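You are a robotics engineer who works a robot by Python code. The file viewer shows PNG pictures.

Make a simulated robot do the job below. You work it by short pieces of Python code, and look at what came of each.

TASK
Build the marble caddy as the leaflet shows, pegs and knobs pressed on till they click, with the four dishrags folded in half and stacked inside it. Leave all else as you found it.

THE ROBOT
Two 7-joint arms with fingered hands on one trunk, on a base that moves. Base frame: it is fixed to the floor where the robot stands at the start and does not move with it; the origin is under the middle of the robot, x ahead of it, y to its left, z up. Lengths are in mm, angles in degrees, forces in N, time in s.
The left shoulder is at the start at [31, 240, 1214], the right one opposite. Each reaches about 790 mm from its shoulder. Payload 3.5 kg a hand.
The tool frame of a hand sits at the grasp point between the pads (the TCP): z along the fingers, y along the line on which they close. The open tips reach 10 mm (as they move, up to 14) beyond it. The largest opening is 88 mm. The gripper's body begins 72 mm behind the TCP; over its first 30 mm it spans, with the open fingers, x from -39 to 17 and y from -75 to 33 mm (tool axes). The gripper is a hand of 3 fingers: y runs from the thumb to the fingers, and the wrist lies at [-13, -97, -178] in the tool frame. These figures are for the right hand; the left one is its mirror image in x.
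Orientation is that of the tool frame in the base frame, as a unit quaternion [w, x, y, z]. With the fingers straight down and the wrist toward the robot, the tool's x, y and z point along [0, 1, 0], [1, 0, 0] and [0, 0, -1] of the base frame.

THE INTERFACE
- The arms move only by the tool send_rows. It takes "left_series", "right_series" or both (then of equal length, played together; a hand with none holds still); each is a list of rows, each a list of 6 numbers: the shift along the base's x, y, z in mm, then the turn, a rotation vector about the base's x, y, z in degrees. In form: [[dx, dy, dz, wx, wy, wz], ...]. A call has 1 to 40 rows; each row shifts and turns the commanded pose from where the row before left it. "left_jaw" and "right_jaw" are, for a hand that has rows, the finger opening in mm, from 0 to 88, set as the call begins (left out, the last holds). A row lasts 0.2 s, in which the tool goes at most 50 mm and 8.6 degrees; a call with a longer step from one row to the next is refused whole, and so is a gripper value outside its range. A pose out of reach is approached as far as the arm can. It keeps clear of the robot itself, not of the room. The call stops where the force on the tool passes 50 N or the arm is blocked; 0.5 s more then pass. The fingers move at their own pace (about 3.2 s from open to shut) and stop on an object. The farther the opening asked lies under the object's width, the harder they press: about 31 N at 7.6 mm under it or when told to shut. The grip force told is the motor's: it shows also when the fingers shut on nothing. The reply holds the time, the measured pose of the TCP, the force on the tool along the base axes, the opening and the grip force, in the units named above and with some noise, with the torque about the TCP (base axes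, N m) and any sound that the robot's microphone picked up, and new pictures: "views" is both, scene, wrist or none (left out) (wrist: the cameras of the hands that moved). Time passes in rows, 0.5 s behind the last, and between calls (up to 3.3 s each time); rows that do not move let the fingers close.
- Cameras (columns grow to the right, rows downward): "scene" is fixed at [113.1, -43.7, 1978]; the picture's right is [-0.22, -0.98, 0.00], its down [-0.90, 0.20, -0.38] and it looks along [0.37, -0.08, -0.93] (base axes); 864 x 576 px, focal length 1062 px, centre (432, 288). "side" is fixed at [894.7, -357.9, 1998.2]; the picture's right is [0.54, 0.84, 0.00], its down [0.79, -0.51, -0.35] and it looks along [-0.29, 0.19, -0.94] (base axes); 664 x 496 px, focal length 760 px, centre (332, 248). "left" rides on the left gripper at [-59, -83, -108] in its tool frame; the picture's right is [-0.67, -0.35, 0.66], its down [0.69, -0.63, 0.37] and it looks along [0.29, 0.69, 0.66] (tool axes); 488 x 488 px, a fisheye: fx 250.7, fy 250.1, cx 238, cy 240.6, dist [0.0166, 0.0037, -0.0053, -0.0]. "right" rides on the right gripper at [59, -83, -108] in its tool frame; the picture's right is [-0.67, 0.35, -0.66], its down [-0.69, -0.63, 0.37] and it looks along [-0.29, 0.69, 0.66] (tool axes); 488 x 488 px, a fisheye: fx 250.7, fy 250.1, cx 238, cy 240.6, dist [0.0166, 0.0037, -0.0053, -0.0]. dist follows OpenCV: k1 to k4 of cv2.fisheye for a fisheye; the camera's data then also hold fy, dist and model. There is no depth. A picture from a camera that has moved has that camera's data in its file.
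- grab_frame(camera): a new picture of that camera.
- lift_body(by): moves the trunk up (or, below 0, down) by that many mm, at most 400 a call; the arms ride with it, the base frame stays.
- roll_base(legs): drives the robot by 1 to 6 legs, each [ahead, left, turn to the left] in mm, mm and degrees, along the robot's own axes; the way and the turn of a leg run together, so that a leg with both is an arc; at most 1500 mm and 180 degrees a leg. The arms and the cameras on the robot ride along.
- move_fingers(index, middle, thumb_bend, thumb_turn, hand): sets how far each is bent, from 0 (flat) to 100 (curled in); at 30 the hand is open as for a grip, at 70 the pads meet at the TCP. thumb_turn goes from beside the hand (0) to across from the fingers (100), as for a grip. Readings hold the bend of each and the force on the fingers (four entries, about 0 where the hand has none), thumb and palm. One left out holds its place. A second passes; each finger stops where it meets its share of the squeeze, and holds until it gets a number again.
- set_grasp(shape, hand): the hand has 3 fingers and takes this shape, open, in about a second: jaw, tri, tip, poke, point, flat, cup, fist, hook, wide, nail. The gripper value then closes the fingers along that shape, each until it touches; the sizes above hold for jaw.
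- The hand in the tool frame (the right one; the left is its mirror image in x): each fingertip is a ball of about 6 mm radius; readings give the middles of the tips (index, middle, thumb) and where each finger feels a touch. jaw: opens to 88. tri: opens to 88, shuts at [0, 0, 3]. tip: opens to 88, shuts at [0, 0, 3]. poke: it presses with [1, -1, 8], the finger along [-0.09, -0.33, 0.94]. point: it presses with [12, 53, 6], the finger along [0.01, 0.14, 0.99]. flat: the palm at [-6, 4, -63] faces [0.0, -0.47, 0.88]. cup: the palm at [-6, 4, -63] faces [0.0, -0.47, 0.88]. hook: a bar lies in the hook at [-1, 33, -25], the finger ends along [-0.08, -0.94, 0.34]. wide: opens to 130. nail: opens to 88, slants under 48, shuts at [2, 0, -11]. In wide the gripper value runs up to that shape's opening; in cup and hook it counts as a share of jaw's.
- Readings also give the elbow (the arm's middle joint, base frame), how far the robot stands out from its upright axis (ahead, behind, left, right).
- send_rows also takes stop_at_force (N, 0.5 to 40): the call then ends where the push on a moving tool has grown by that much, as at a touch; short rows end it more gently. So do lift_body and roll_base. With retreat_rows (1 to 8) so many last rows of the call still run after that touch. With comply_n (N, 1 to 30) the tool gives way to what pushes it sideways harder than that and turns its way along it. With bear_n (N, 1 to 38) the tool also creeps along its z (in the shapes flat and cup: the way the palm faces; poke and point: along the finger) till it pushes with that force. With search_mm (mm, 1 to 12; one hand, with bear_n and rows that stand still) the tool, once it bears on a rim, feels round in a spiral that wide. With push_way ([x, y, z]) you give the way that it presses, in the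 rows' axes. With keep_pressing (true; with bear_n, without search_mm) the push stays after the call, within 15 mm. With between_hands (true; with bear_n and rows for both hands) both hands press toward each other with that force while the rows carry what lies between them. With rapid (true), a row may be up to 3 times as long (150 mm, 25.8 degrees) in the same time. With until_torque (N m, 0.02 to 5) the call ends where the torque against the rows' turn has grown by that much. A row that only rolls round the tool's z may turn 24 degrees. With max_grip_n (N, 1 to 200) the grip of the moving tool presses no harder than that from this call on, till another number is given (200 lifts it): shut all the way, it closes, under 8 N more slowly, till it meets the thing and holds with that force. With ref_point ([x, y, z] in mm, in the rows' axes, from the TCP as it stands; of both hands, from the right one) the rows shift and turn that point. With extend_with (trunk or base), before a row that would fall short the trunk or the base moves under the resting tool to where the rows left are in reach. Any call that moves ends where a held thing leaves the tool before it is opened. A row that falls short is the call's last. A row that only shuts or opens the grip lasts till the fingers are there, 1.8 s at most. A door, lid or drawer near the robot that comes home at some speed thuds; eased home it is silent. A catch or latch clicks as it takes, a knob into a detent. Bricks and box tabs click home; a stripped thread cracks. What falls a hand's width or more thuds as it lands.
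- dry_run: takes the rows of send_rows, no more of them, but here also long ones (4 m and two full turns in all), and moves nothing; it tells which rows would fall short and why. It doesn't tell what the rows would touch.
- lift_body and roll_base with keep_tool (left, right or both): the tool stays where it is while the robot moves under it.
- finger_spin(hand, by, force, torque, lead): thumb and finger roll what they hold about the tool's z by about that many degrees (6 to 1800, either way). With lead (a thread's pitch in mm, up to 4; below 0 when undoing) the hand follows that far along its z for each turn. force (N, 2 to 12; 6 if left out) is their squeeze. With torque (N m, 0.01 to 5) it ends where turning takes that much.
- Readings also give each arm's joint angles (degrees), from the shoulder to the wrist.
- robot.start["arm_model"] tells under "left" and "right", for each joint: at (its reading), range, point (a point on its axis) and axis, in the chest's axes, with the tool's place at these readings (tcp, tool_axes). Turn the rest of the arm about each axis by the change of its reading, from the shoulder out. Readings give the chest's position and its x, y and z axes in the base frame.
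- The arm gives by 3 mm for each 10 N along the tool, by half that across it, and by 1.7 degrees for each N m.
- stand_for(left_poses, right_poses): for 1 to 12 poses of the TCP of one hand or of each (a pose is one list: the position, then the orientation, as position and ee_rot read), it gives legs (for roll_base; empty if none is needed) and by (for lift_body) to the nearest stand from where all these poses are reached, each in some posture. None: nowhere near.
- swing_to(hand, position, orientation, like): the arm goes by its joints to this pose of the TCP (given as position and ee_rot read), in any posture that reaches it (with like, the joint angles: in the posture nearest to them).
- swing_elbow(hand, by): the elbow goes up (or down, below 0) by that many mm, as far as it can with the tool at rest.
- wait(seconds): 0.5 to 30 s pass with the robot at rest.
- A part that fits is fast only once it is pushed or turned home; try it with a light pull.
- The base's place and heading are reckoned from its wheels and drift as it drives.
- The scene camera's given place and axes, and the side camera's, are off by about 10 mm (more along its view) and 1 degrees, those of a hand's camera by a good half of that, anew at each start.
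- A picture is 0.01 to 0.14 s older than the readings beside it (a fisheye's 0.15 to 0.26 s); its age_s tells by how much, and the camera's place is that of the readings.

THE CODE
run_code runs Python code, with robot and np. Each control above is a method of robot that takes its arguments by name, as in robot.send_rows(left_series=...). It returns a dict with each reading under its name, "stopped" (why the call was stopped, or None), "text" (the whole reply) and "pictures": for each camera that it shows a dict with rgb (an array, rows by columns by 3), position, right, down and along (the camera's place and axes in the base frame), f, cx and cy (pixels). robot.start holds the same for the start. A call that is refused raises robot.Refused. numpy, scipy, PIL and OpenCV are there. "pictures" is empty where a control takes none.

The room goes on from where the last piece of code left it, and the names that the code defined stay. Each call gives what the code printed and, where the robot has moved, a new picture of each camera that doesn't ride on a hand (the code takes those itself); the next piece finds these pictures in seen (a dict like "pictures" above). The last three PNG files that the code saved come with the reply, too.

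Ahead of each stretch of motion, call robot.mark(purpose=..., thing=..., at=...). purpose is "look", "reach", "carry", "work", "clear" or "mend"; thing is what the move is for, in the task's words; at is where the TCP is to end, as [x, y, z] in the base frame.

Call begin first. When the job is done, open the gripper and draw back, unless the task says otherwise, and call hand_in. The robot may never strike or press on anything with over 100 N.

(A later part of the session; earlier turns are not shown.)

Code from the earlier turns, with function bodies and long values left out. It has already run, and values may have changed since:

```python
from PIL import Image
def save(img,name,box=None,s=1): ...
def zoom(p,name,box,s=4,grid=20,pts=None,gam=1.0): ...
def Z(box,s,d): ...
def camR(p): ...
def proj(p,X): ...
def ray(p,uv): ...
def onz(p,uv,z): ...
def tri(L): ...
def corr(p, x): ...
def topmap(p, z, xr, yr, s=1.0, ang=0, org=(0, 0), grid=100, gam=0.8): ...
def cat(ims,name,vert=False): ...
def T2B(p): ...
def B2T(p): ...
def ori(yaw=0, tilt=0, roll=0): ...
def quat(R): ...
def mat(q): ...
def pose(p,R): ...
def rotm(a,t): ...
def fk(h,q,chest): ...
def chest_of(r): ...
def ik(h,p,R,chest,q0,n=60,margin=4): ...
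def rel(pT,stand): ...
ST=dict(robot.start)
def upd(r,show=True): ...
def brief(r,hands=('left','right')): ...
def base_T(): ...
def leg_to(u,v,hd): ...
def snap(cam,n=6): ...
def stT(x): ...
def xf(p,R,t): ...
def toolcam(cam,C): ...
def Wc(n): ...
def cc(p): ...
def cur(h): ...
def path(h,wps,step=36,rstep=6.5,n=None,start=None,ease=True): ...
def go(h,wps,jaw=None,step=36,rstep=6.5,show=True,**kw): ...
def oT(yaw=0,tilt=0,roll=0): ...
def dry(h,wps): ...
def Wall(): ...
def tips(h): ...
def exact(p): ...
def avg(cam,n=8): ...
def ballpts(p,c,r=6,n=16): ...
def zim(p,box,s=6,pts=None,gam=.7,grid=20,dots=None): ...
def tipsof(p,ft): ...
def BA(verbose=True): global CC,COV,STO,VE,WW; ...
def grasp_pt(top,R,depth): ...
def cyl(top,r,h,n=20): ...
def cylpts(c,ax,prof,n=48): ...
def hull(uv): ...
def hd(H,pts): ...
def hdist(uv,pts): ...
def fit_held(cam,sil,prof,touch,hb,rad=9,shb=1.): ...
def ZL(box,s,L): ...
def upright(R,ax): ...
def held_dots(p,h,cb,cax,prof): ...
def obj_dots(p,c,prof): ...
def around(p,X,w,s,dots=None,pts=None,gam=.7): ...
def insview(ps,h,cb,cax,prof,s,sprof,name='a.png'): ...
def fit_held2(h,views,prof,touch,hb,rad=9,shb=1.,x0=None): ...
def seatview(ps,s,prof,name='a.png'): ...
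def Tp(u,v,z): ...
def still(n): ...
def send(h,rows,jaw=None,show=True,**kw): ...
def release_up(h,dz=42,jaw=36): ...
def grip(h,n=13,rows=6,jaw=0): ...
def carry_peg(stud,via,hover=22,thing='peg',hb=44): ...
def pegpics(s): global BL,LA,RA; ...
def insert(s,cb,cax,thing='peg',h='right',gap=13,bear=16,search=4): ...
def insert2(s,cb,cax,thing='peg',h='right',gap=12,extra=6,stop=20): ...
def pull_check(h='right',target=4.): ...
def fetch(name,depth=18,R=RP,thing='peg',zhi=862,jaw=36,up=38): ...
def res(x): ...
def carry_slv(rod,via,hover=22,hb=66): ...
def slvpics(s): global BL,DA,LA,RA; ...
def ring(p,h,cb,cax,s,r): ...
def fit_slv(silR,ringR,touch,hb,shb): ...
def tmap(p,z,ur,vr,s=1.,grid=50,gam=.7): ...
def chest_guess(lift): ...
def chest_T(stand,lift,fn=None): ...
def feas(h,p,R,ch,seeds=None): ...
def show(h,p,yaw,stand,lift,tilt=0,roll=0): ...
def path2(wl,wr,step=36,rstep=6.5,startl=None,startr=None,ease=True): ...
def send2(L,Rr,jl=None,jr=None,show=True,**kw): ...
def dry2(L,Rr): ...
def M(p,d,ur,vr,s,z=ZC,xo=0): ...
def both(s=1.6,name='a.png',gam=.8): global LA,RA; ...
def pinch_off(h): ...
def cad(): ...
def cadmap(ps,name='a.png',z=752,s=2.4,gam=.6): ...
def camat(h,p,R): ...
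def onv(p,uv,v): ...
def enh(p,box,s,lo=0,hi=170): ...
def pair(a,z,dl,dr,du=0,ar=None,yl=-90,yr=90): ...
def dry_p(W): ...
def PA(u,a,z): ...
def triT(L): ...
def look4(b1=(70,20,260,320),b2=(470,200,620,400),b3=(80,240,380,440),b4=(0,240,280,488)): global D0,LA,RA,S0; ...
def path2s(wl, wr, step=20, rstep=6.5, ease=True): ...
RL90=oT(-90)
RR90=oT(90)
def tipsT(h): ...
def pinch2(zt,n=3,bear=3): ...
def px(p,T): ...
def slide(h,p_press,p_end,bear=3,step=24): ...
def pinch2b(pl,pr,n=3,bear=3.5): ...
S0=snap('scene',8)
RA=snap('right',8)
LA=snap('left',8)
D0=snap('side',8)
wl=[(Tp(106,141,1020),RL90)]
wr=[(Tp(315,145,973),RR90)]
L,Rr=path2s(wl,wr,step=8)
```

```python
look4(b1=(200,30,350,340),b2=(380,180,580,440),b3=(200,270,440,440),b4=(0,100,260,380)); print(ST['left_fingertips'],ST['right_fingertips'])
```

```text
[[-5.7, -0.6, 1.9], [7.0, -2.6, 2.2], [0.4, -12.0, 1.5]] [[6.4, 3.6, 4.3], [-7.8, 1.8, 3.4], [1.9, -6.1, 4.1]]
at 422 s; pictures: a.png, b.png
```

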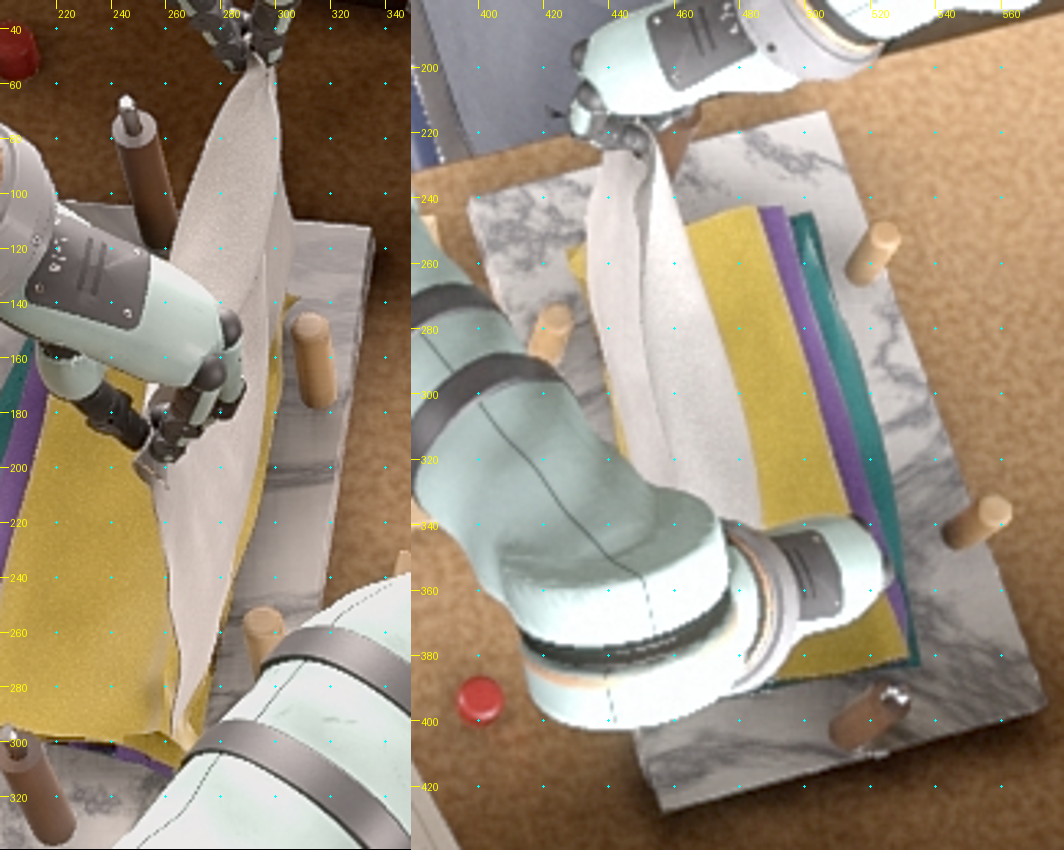

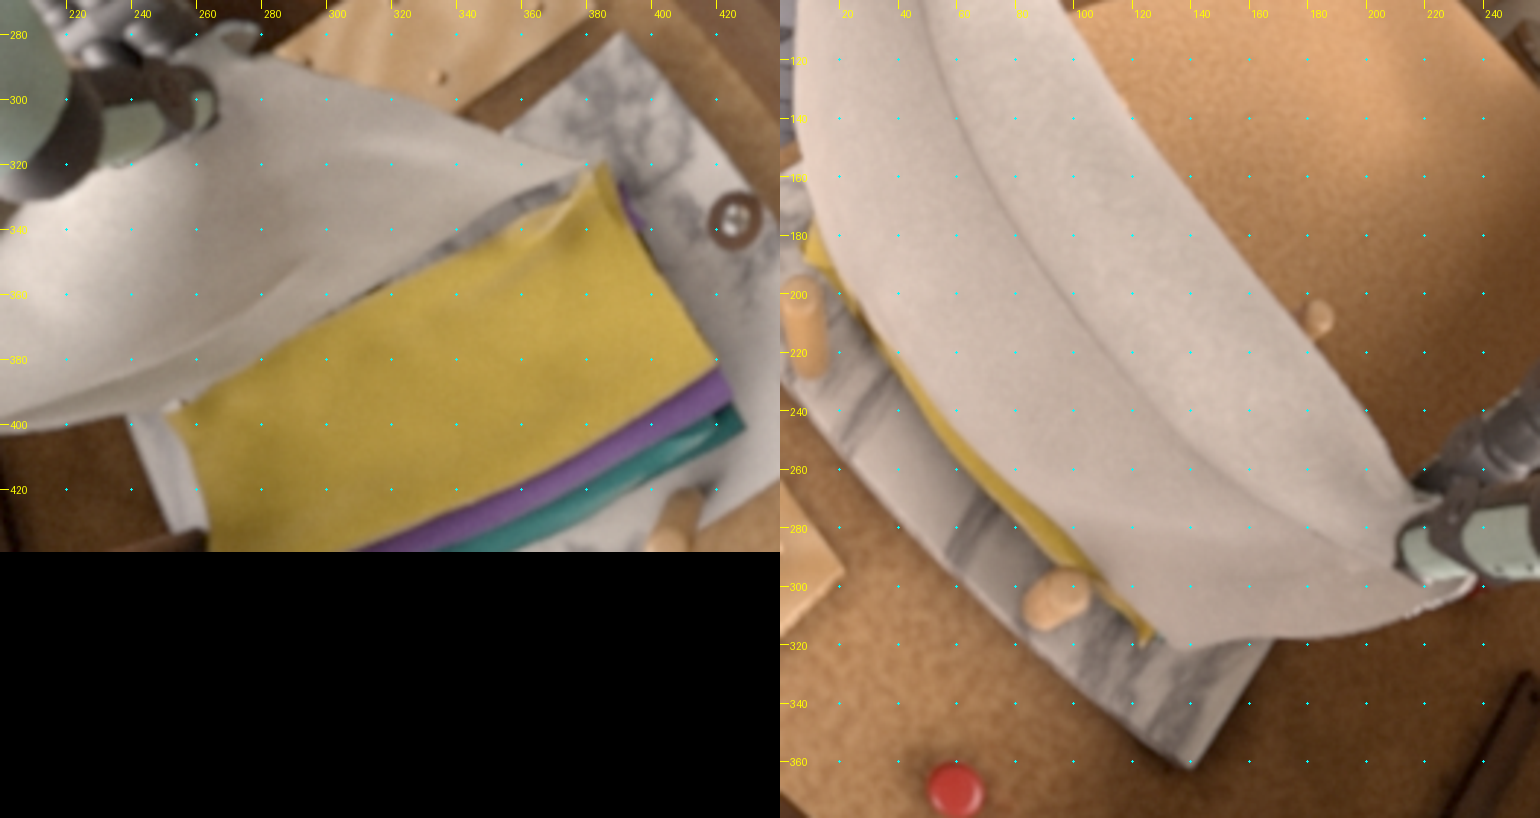

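```python
print(B2T(cur('left')[0]) if isinstance(cur('left'),tuple) else cur('left'))
```

```text
[ 105.89  140.98 1020.1 ]
at 422 s; pictures: none, as the robot has not moved
```

```python
look4(b1=(130,120,400,420),b2=(380,180,640,420))
Image.fromarray(S0['rgb']).save('c.png')
```

```text
at 422 s; pictures: a.png, b.png, c.png
```

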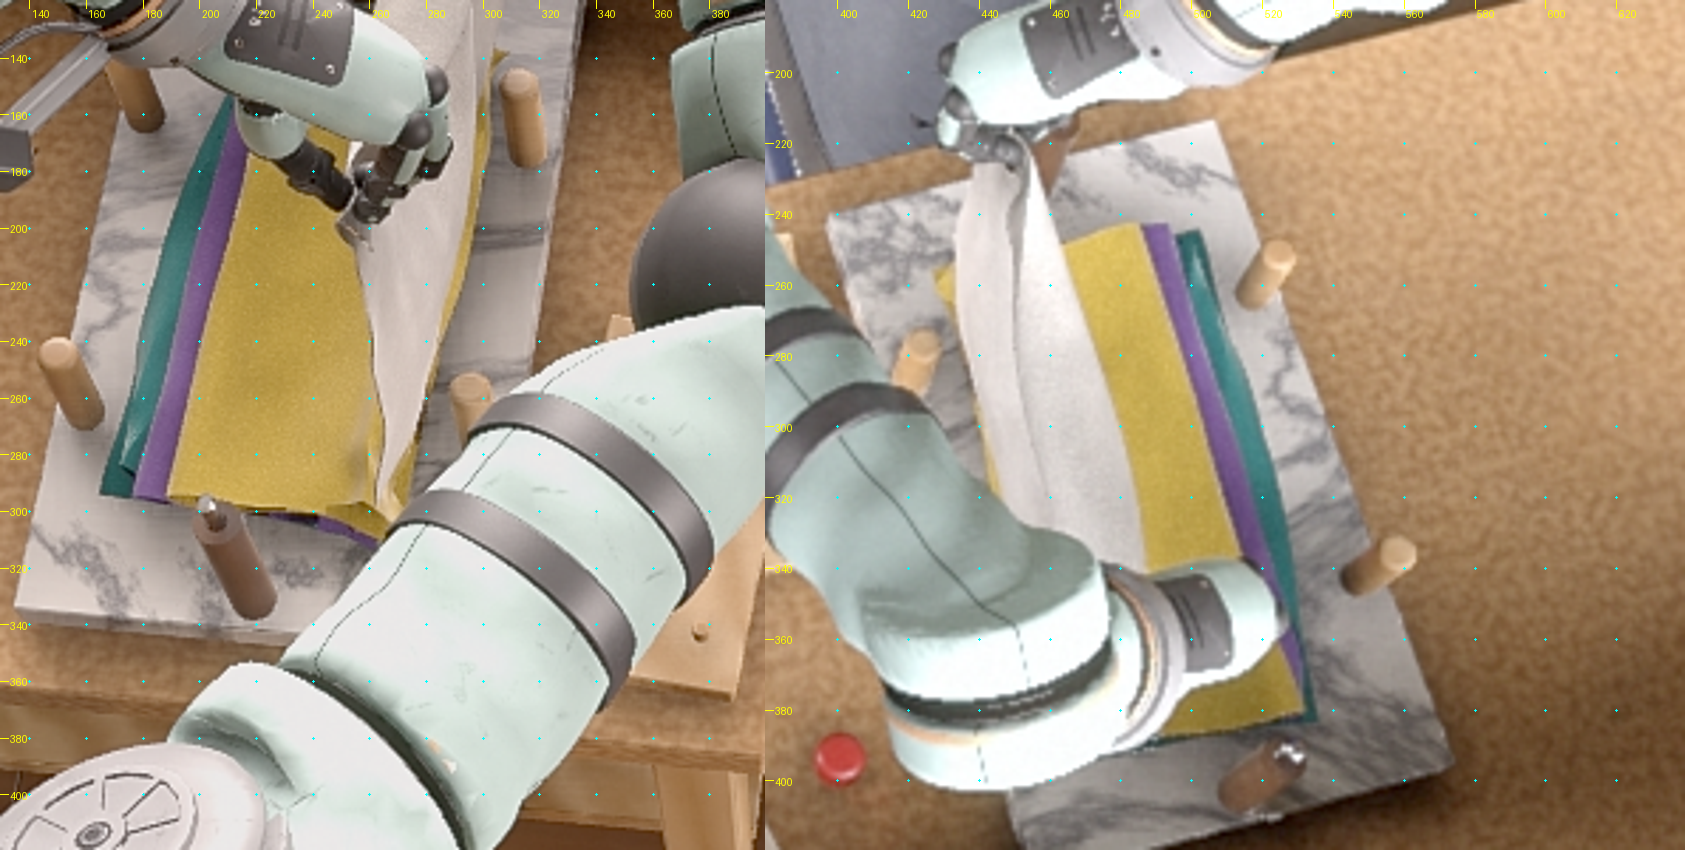

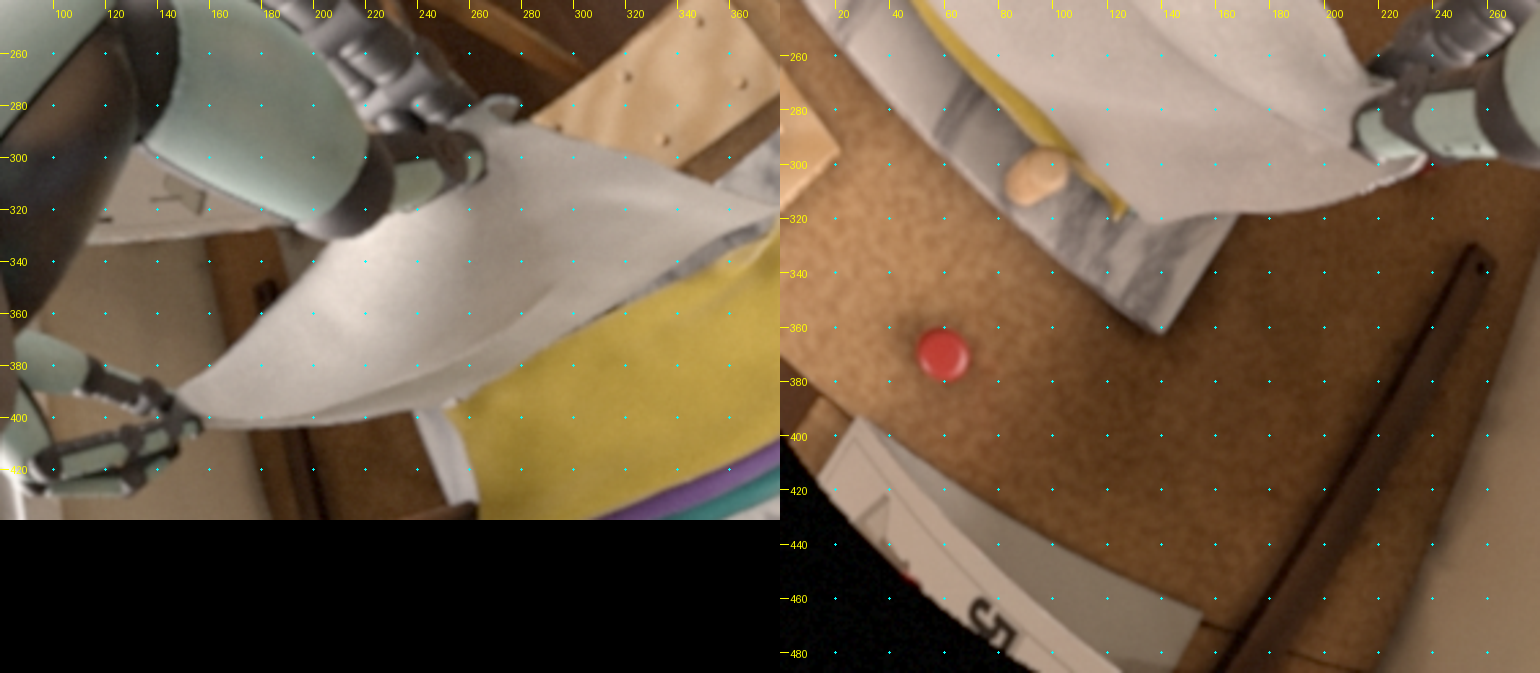

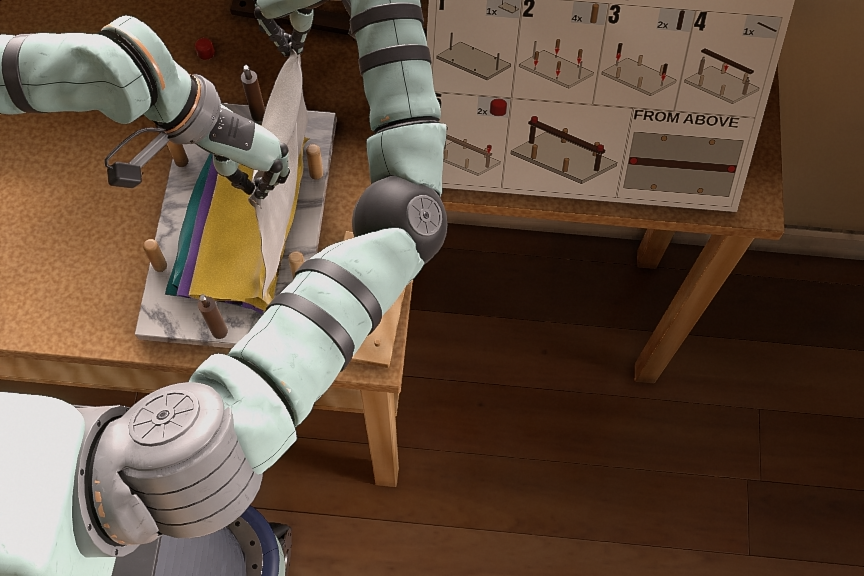

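```python
print(triT([(S0,(262.5,298)),(LA,(377,322))]))
cat([zim(S0,(240,260,300,320),7),zim(S0,(270,90,330,150),7),zim(LA,(330,290,400,350),7),zim(RA,(100,290,160,350),7)],'a.png')
for z in (780,790,800): print(z,B2T(onz(cc(RA),(137,322),z)).round(1))
```

```text
(array([ 77.8, 163.2, 788. ]), [[2.0, -2.2], [2.6, -0.1]])
780 [327.7 148.3 780. ]
790 [325.5 145.4 790. ]
800 [323.3 142.4 800. ]
at 422 s; pictures: a.png
```

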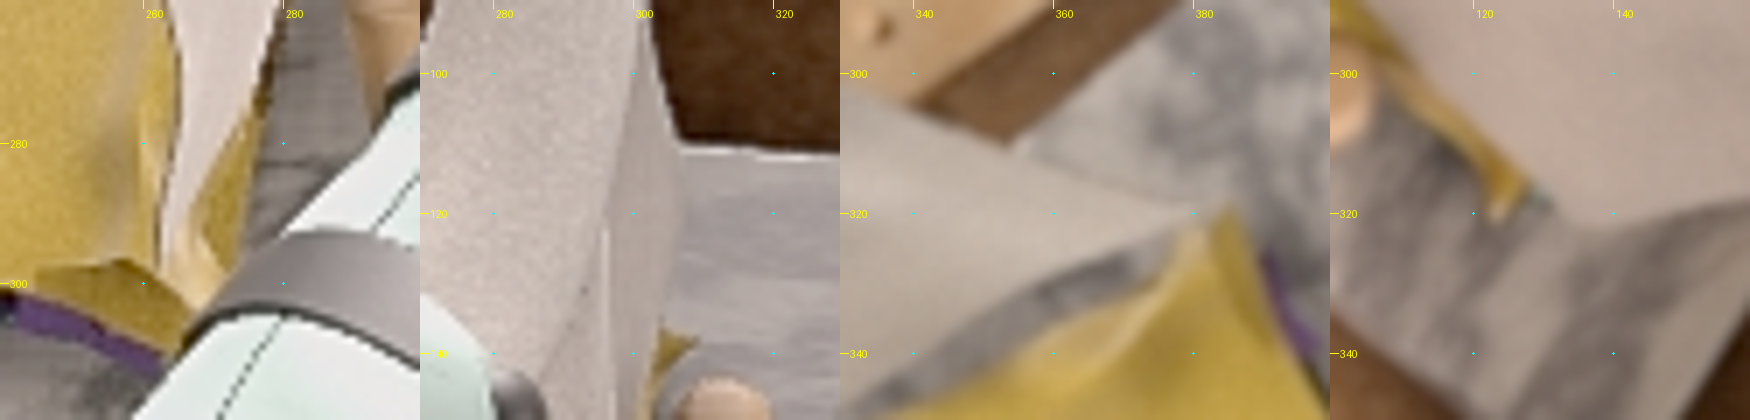

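```python
wl=[(Tp(*p),RL90) for p in [(105.5,162,1010),(105,187,1003),(104.5,214,977),(104,273,902)]]
wr=[(Tp(*p),RR90) for p in [(314.5,168,963),(314,192,956),(313.5,218,930),(313,270,856)]]
L,R_=path2s(wl,wr,step=14)
print(len(L)); print(dry2(L,R_))
```

```text
16
['every row is in reach', 'left fingertips at the last pose, as now bent (base frame): [[675.0, 130.0, 900.0], [687.0, 128.0, 900.0], [683.0, 139.0, 900.0]]']
at 422 s; pictures: scene, side
```

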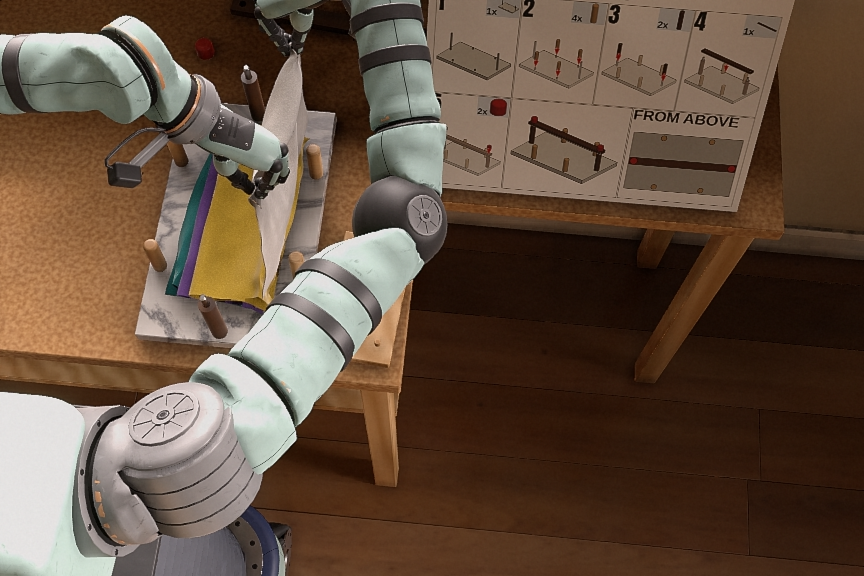

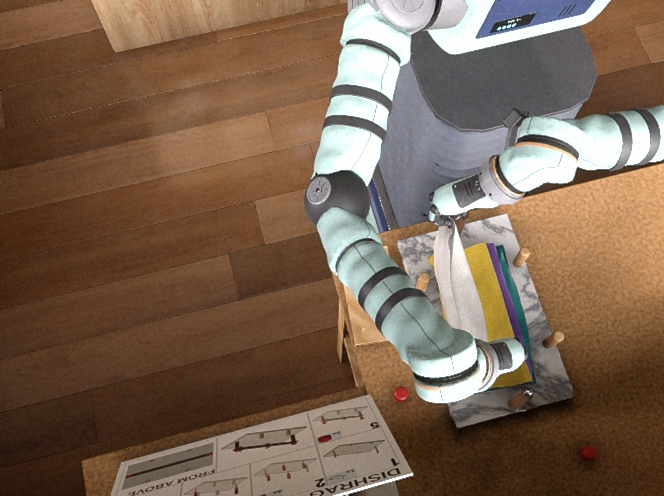

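```python
robot.mark(purpose='work',thing='grey dishrag (lay lower half on the stack)',at=Tp(104,273,902).round().tolist())
r=send2(L,R_)
look4(b1=(110,60,380,360),b2=(400,200,640,420),b3=(80,200,420,460),b4=(0,200,300,488))
```

```text
t 425.5 stopped: None ["left joints allow a turn about the tool's z of: [100.0, -110.0]", "right joints allow a turn about the tool's z of: [120.0, -30.0]"]
  left pos [678.8, 128.0, 902.2] T [103.5 274.1 902.2] F [0.0, 0.1, -2.0] M [-0.09, 0.05, 0.11] gap 0.0 grip 14.9
  right pos [876.6, 59.1, 856.4] T [312.9 270.7 856.4] F [1.4, -1.4, -0.9] M [0.26, 0.23, -0.06] gap 0.0 grip 15.2
  elbows [  90.  657. 1055.] [ 60.  64. 990.] q [83.7, 28.8, -66.2, 105.9, 96.7, -69.6, 20.4] [66.2, 30.7, -28.6, 63.3, 113.1, -102.2, -28.1]
at 426 s; pictures: scene, side, a.png, b.png
```

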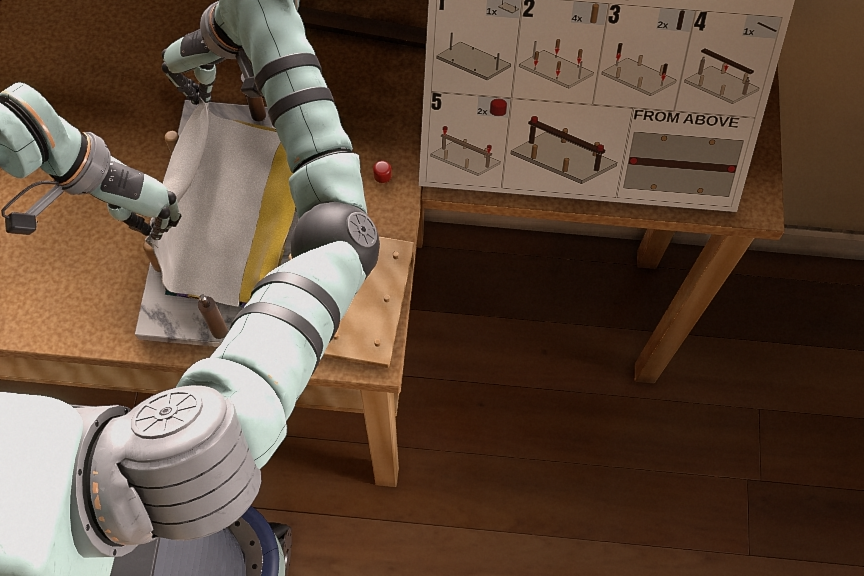

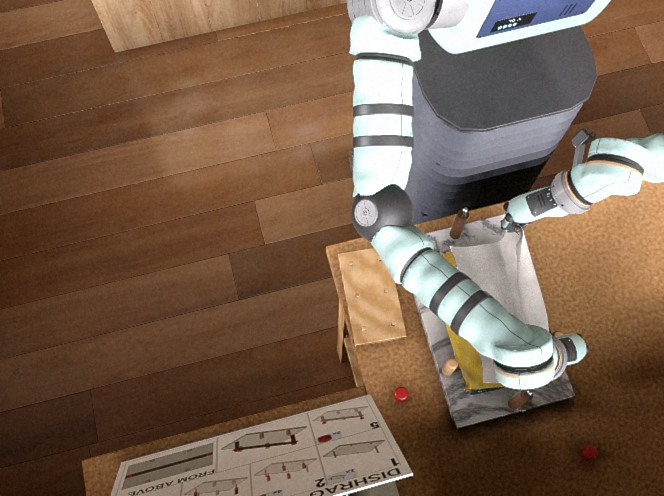

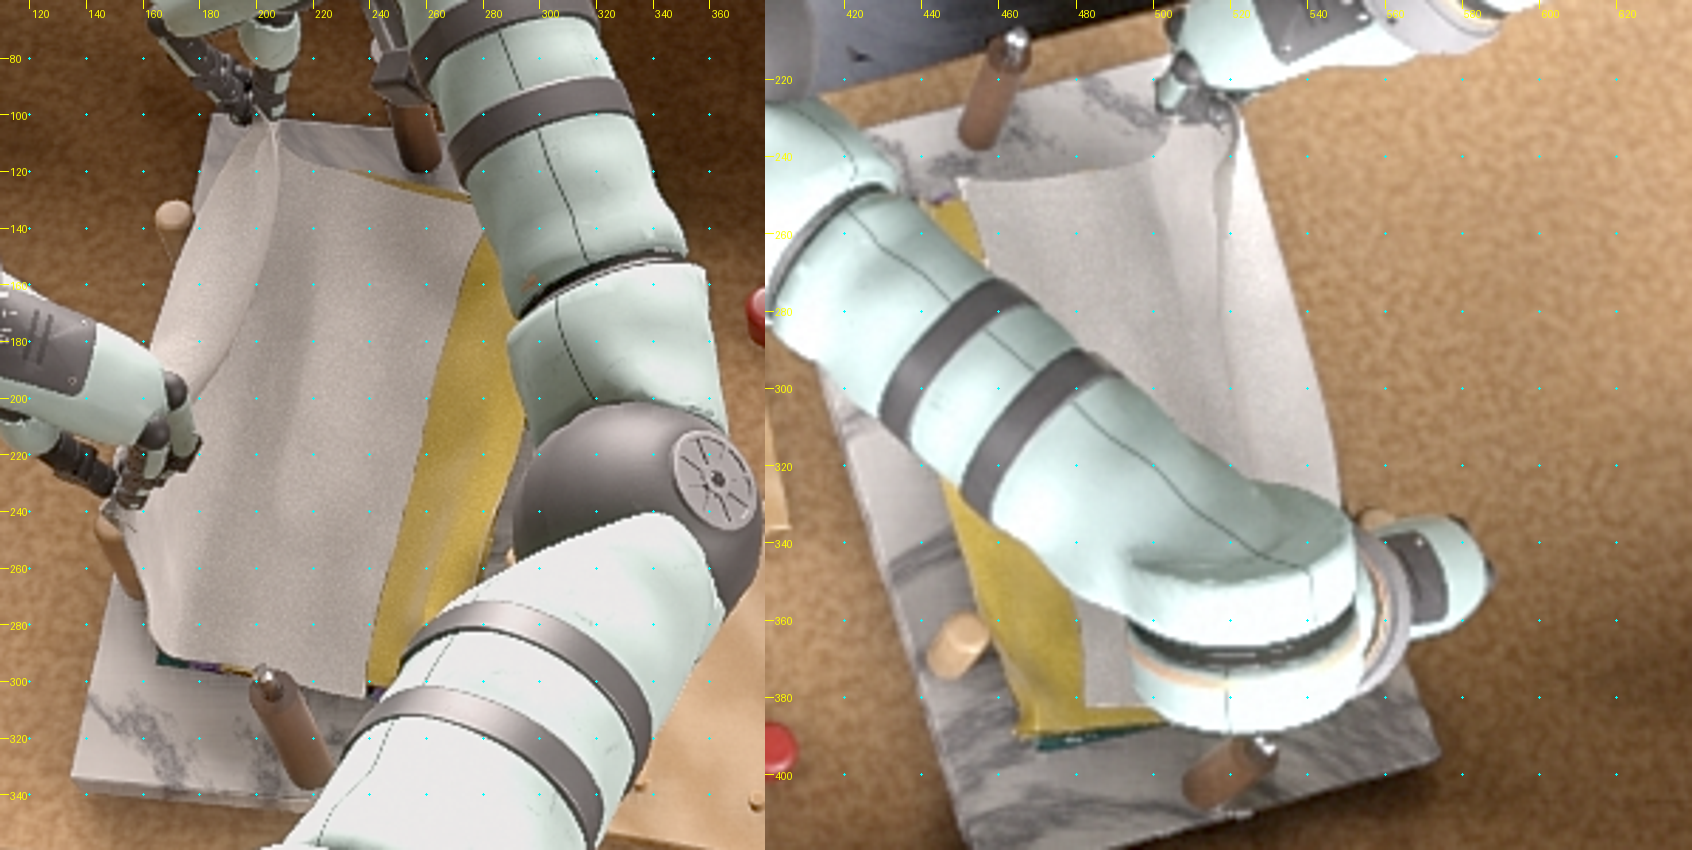

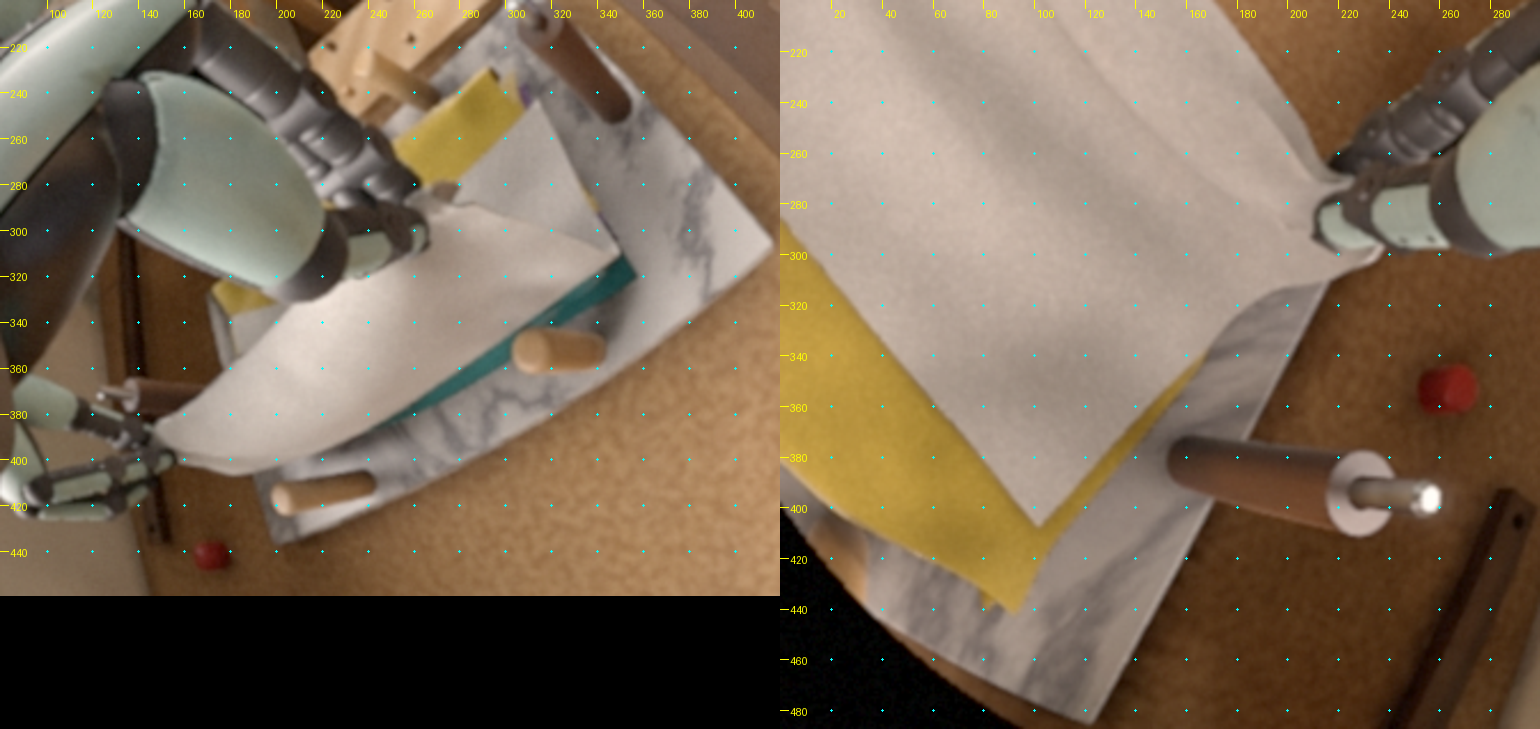

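```python
print('near corner',triT([(S0,(237.5,305)),(D0,(451,245.5)),(LA,(313.5,243))]))
print('far corner',triT([(D0,(482,382.5)),(RA,(101.5,407))]))
print('yellow far corner',triT([(D0,(465,391)),(RA,(92,441))]))
cat([tmap(S0,785,(20,380),(105,335),2.2),tmap(D0,785,(20,380),(105,335),2.2),tmap(LA,785,(20,380),(105,335),2.2)],'a.png')
cat([zim(LA,(220,230,380,360),5),zim(RA,(90,180,280,370),4.2)],'b.png')
cat([zim(S0,(130,190,250,320),6.5),zim(S0,(160,80,290,210),6.5)],'c.png')
```

```text
near corner (array([ 69.5, 198.9, 771.7]), [[-1.2, -0.3], [-0.6, 0.6], [0.2, -0.6]])
far corner (array([311.5, 173.1, 778.2]), [[0.6, 0.2], [-1.4, 0.4]])
yellow far corner (array([318.2, 144.8, 771.8]), [[1.8, 0.9], [-4.3, 0.9]])
at 426 s; pictures: a.png, b.png, c.png
```

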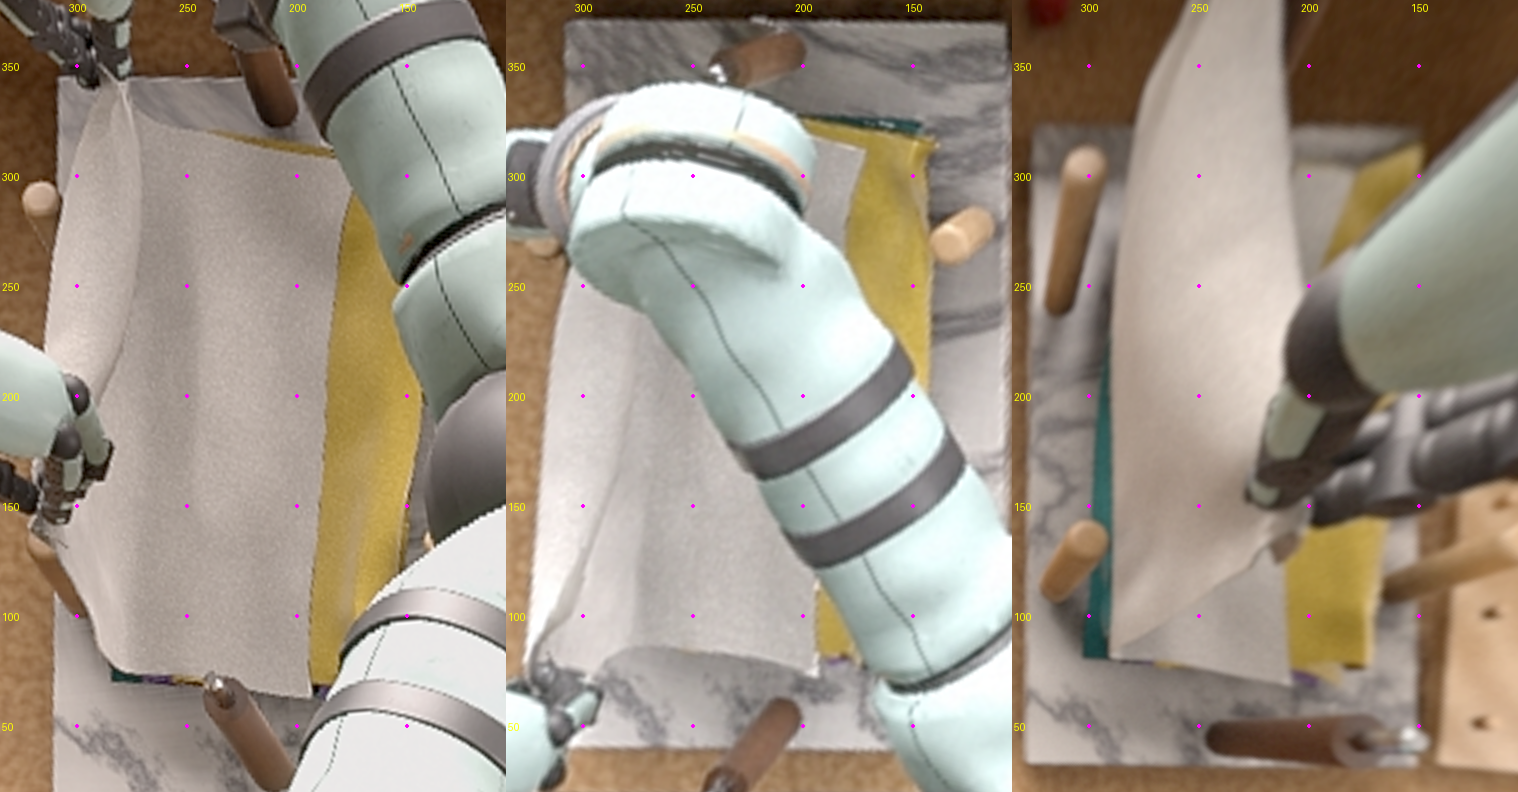

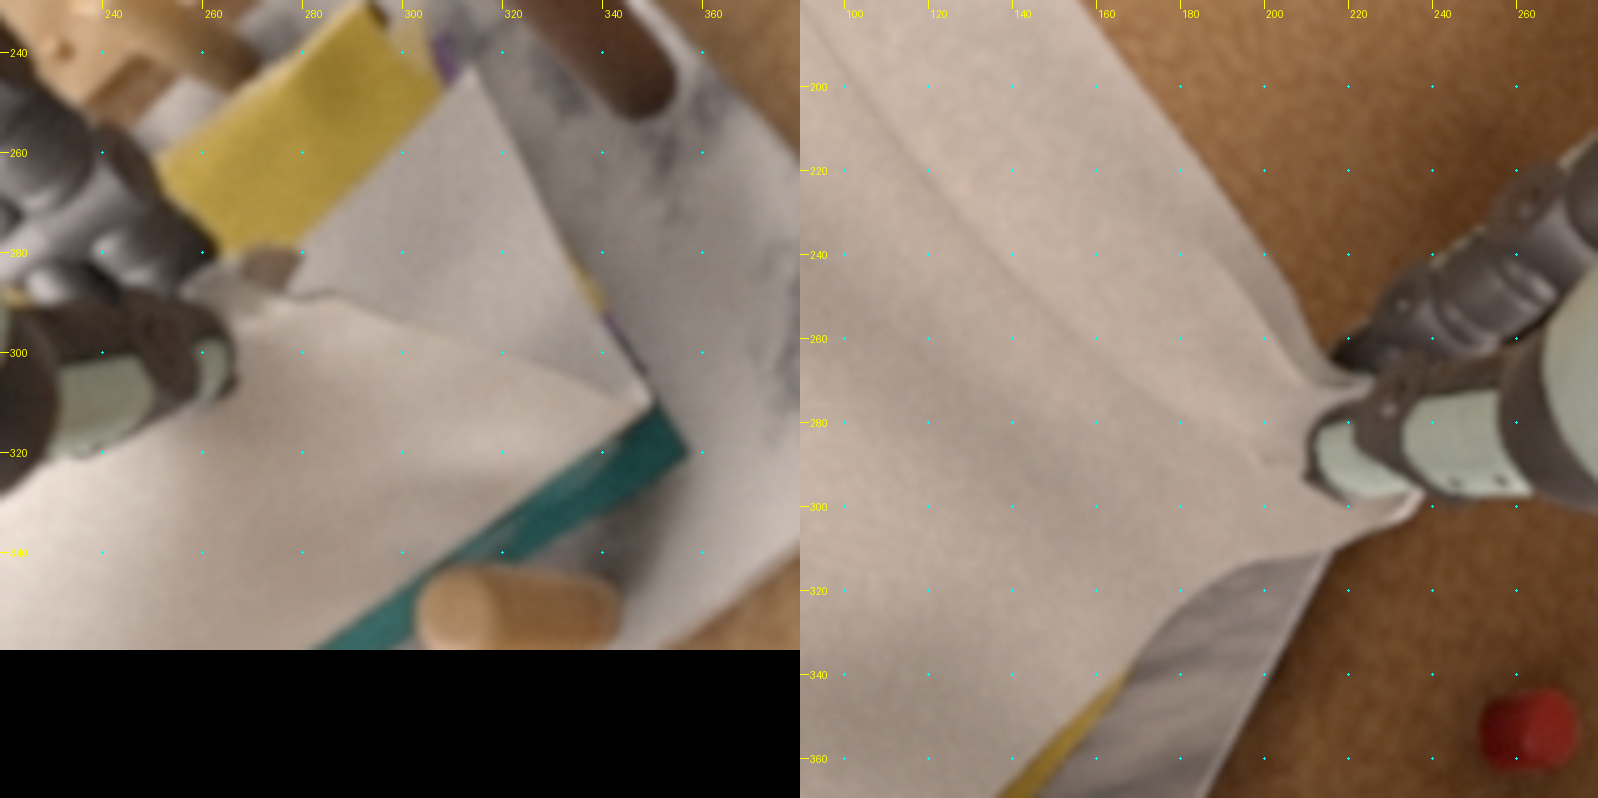

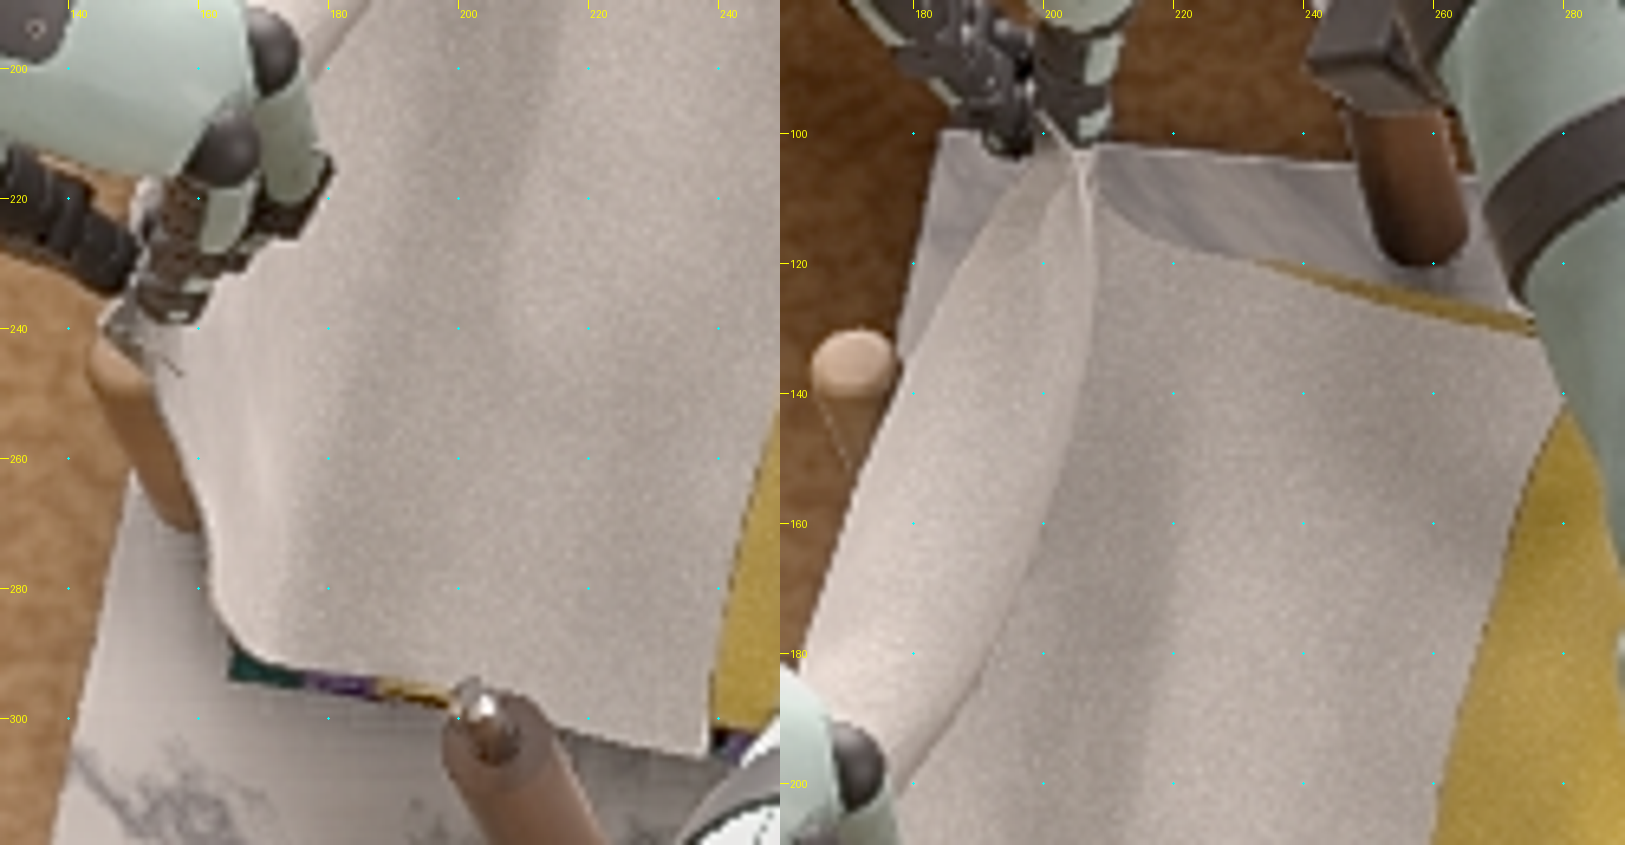

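```python
def enh(p,box,s,lo=None,hi=None,grid=20):
    a=p['rgb'][box[1]:box[3],box[0]:box[2]].astype(float)
    g=a.mean(2); lo=np.percentile(g,35) if lo is None else lo; hi=np.percentile(g,99.5) if hi is None else hi
    q=dict(p); q['rgb']=np.clip((p['rgb'].astype(float)-lo)/(hi-lo)*255,0,255).astype(np.uint8)
    return zim(q,box,s,gam=1.,grid=grid)
RA=snap('right',8); S0=snap('scene',8); D0=snap('side',8); LA=snap('left',8)
cat([enh(RA,(0,60,280,420),2.6,130,215),enh(RA,(170,220,270,330),8.5,90,215)],'a.png')
cat([enh(S0,(130,80,290,310),4.2,130,215),enh(D0,(440,210,570,350),6.8,170,255)],'b.png')
```

```text
at 426 s; pictures: a.png, b.png
```

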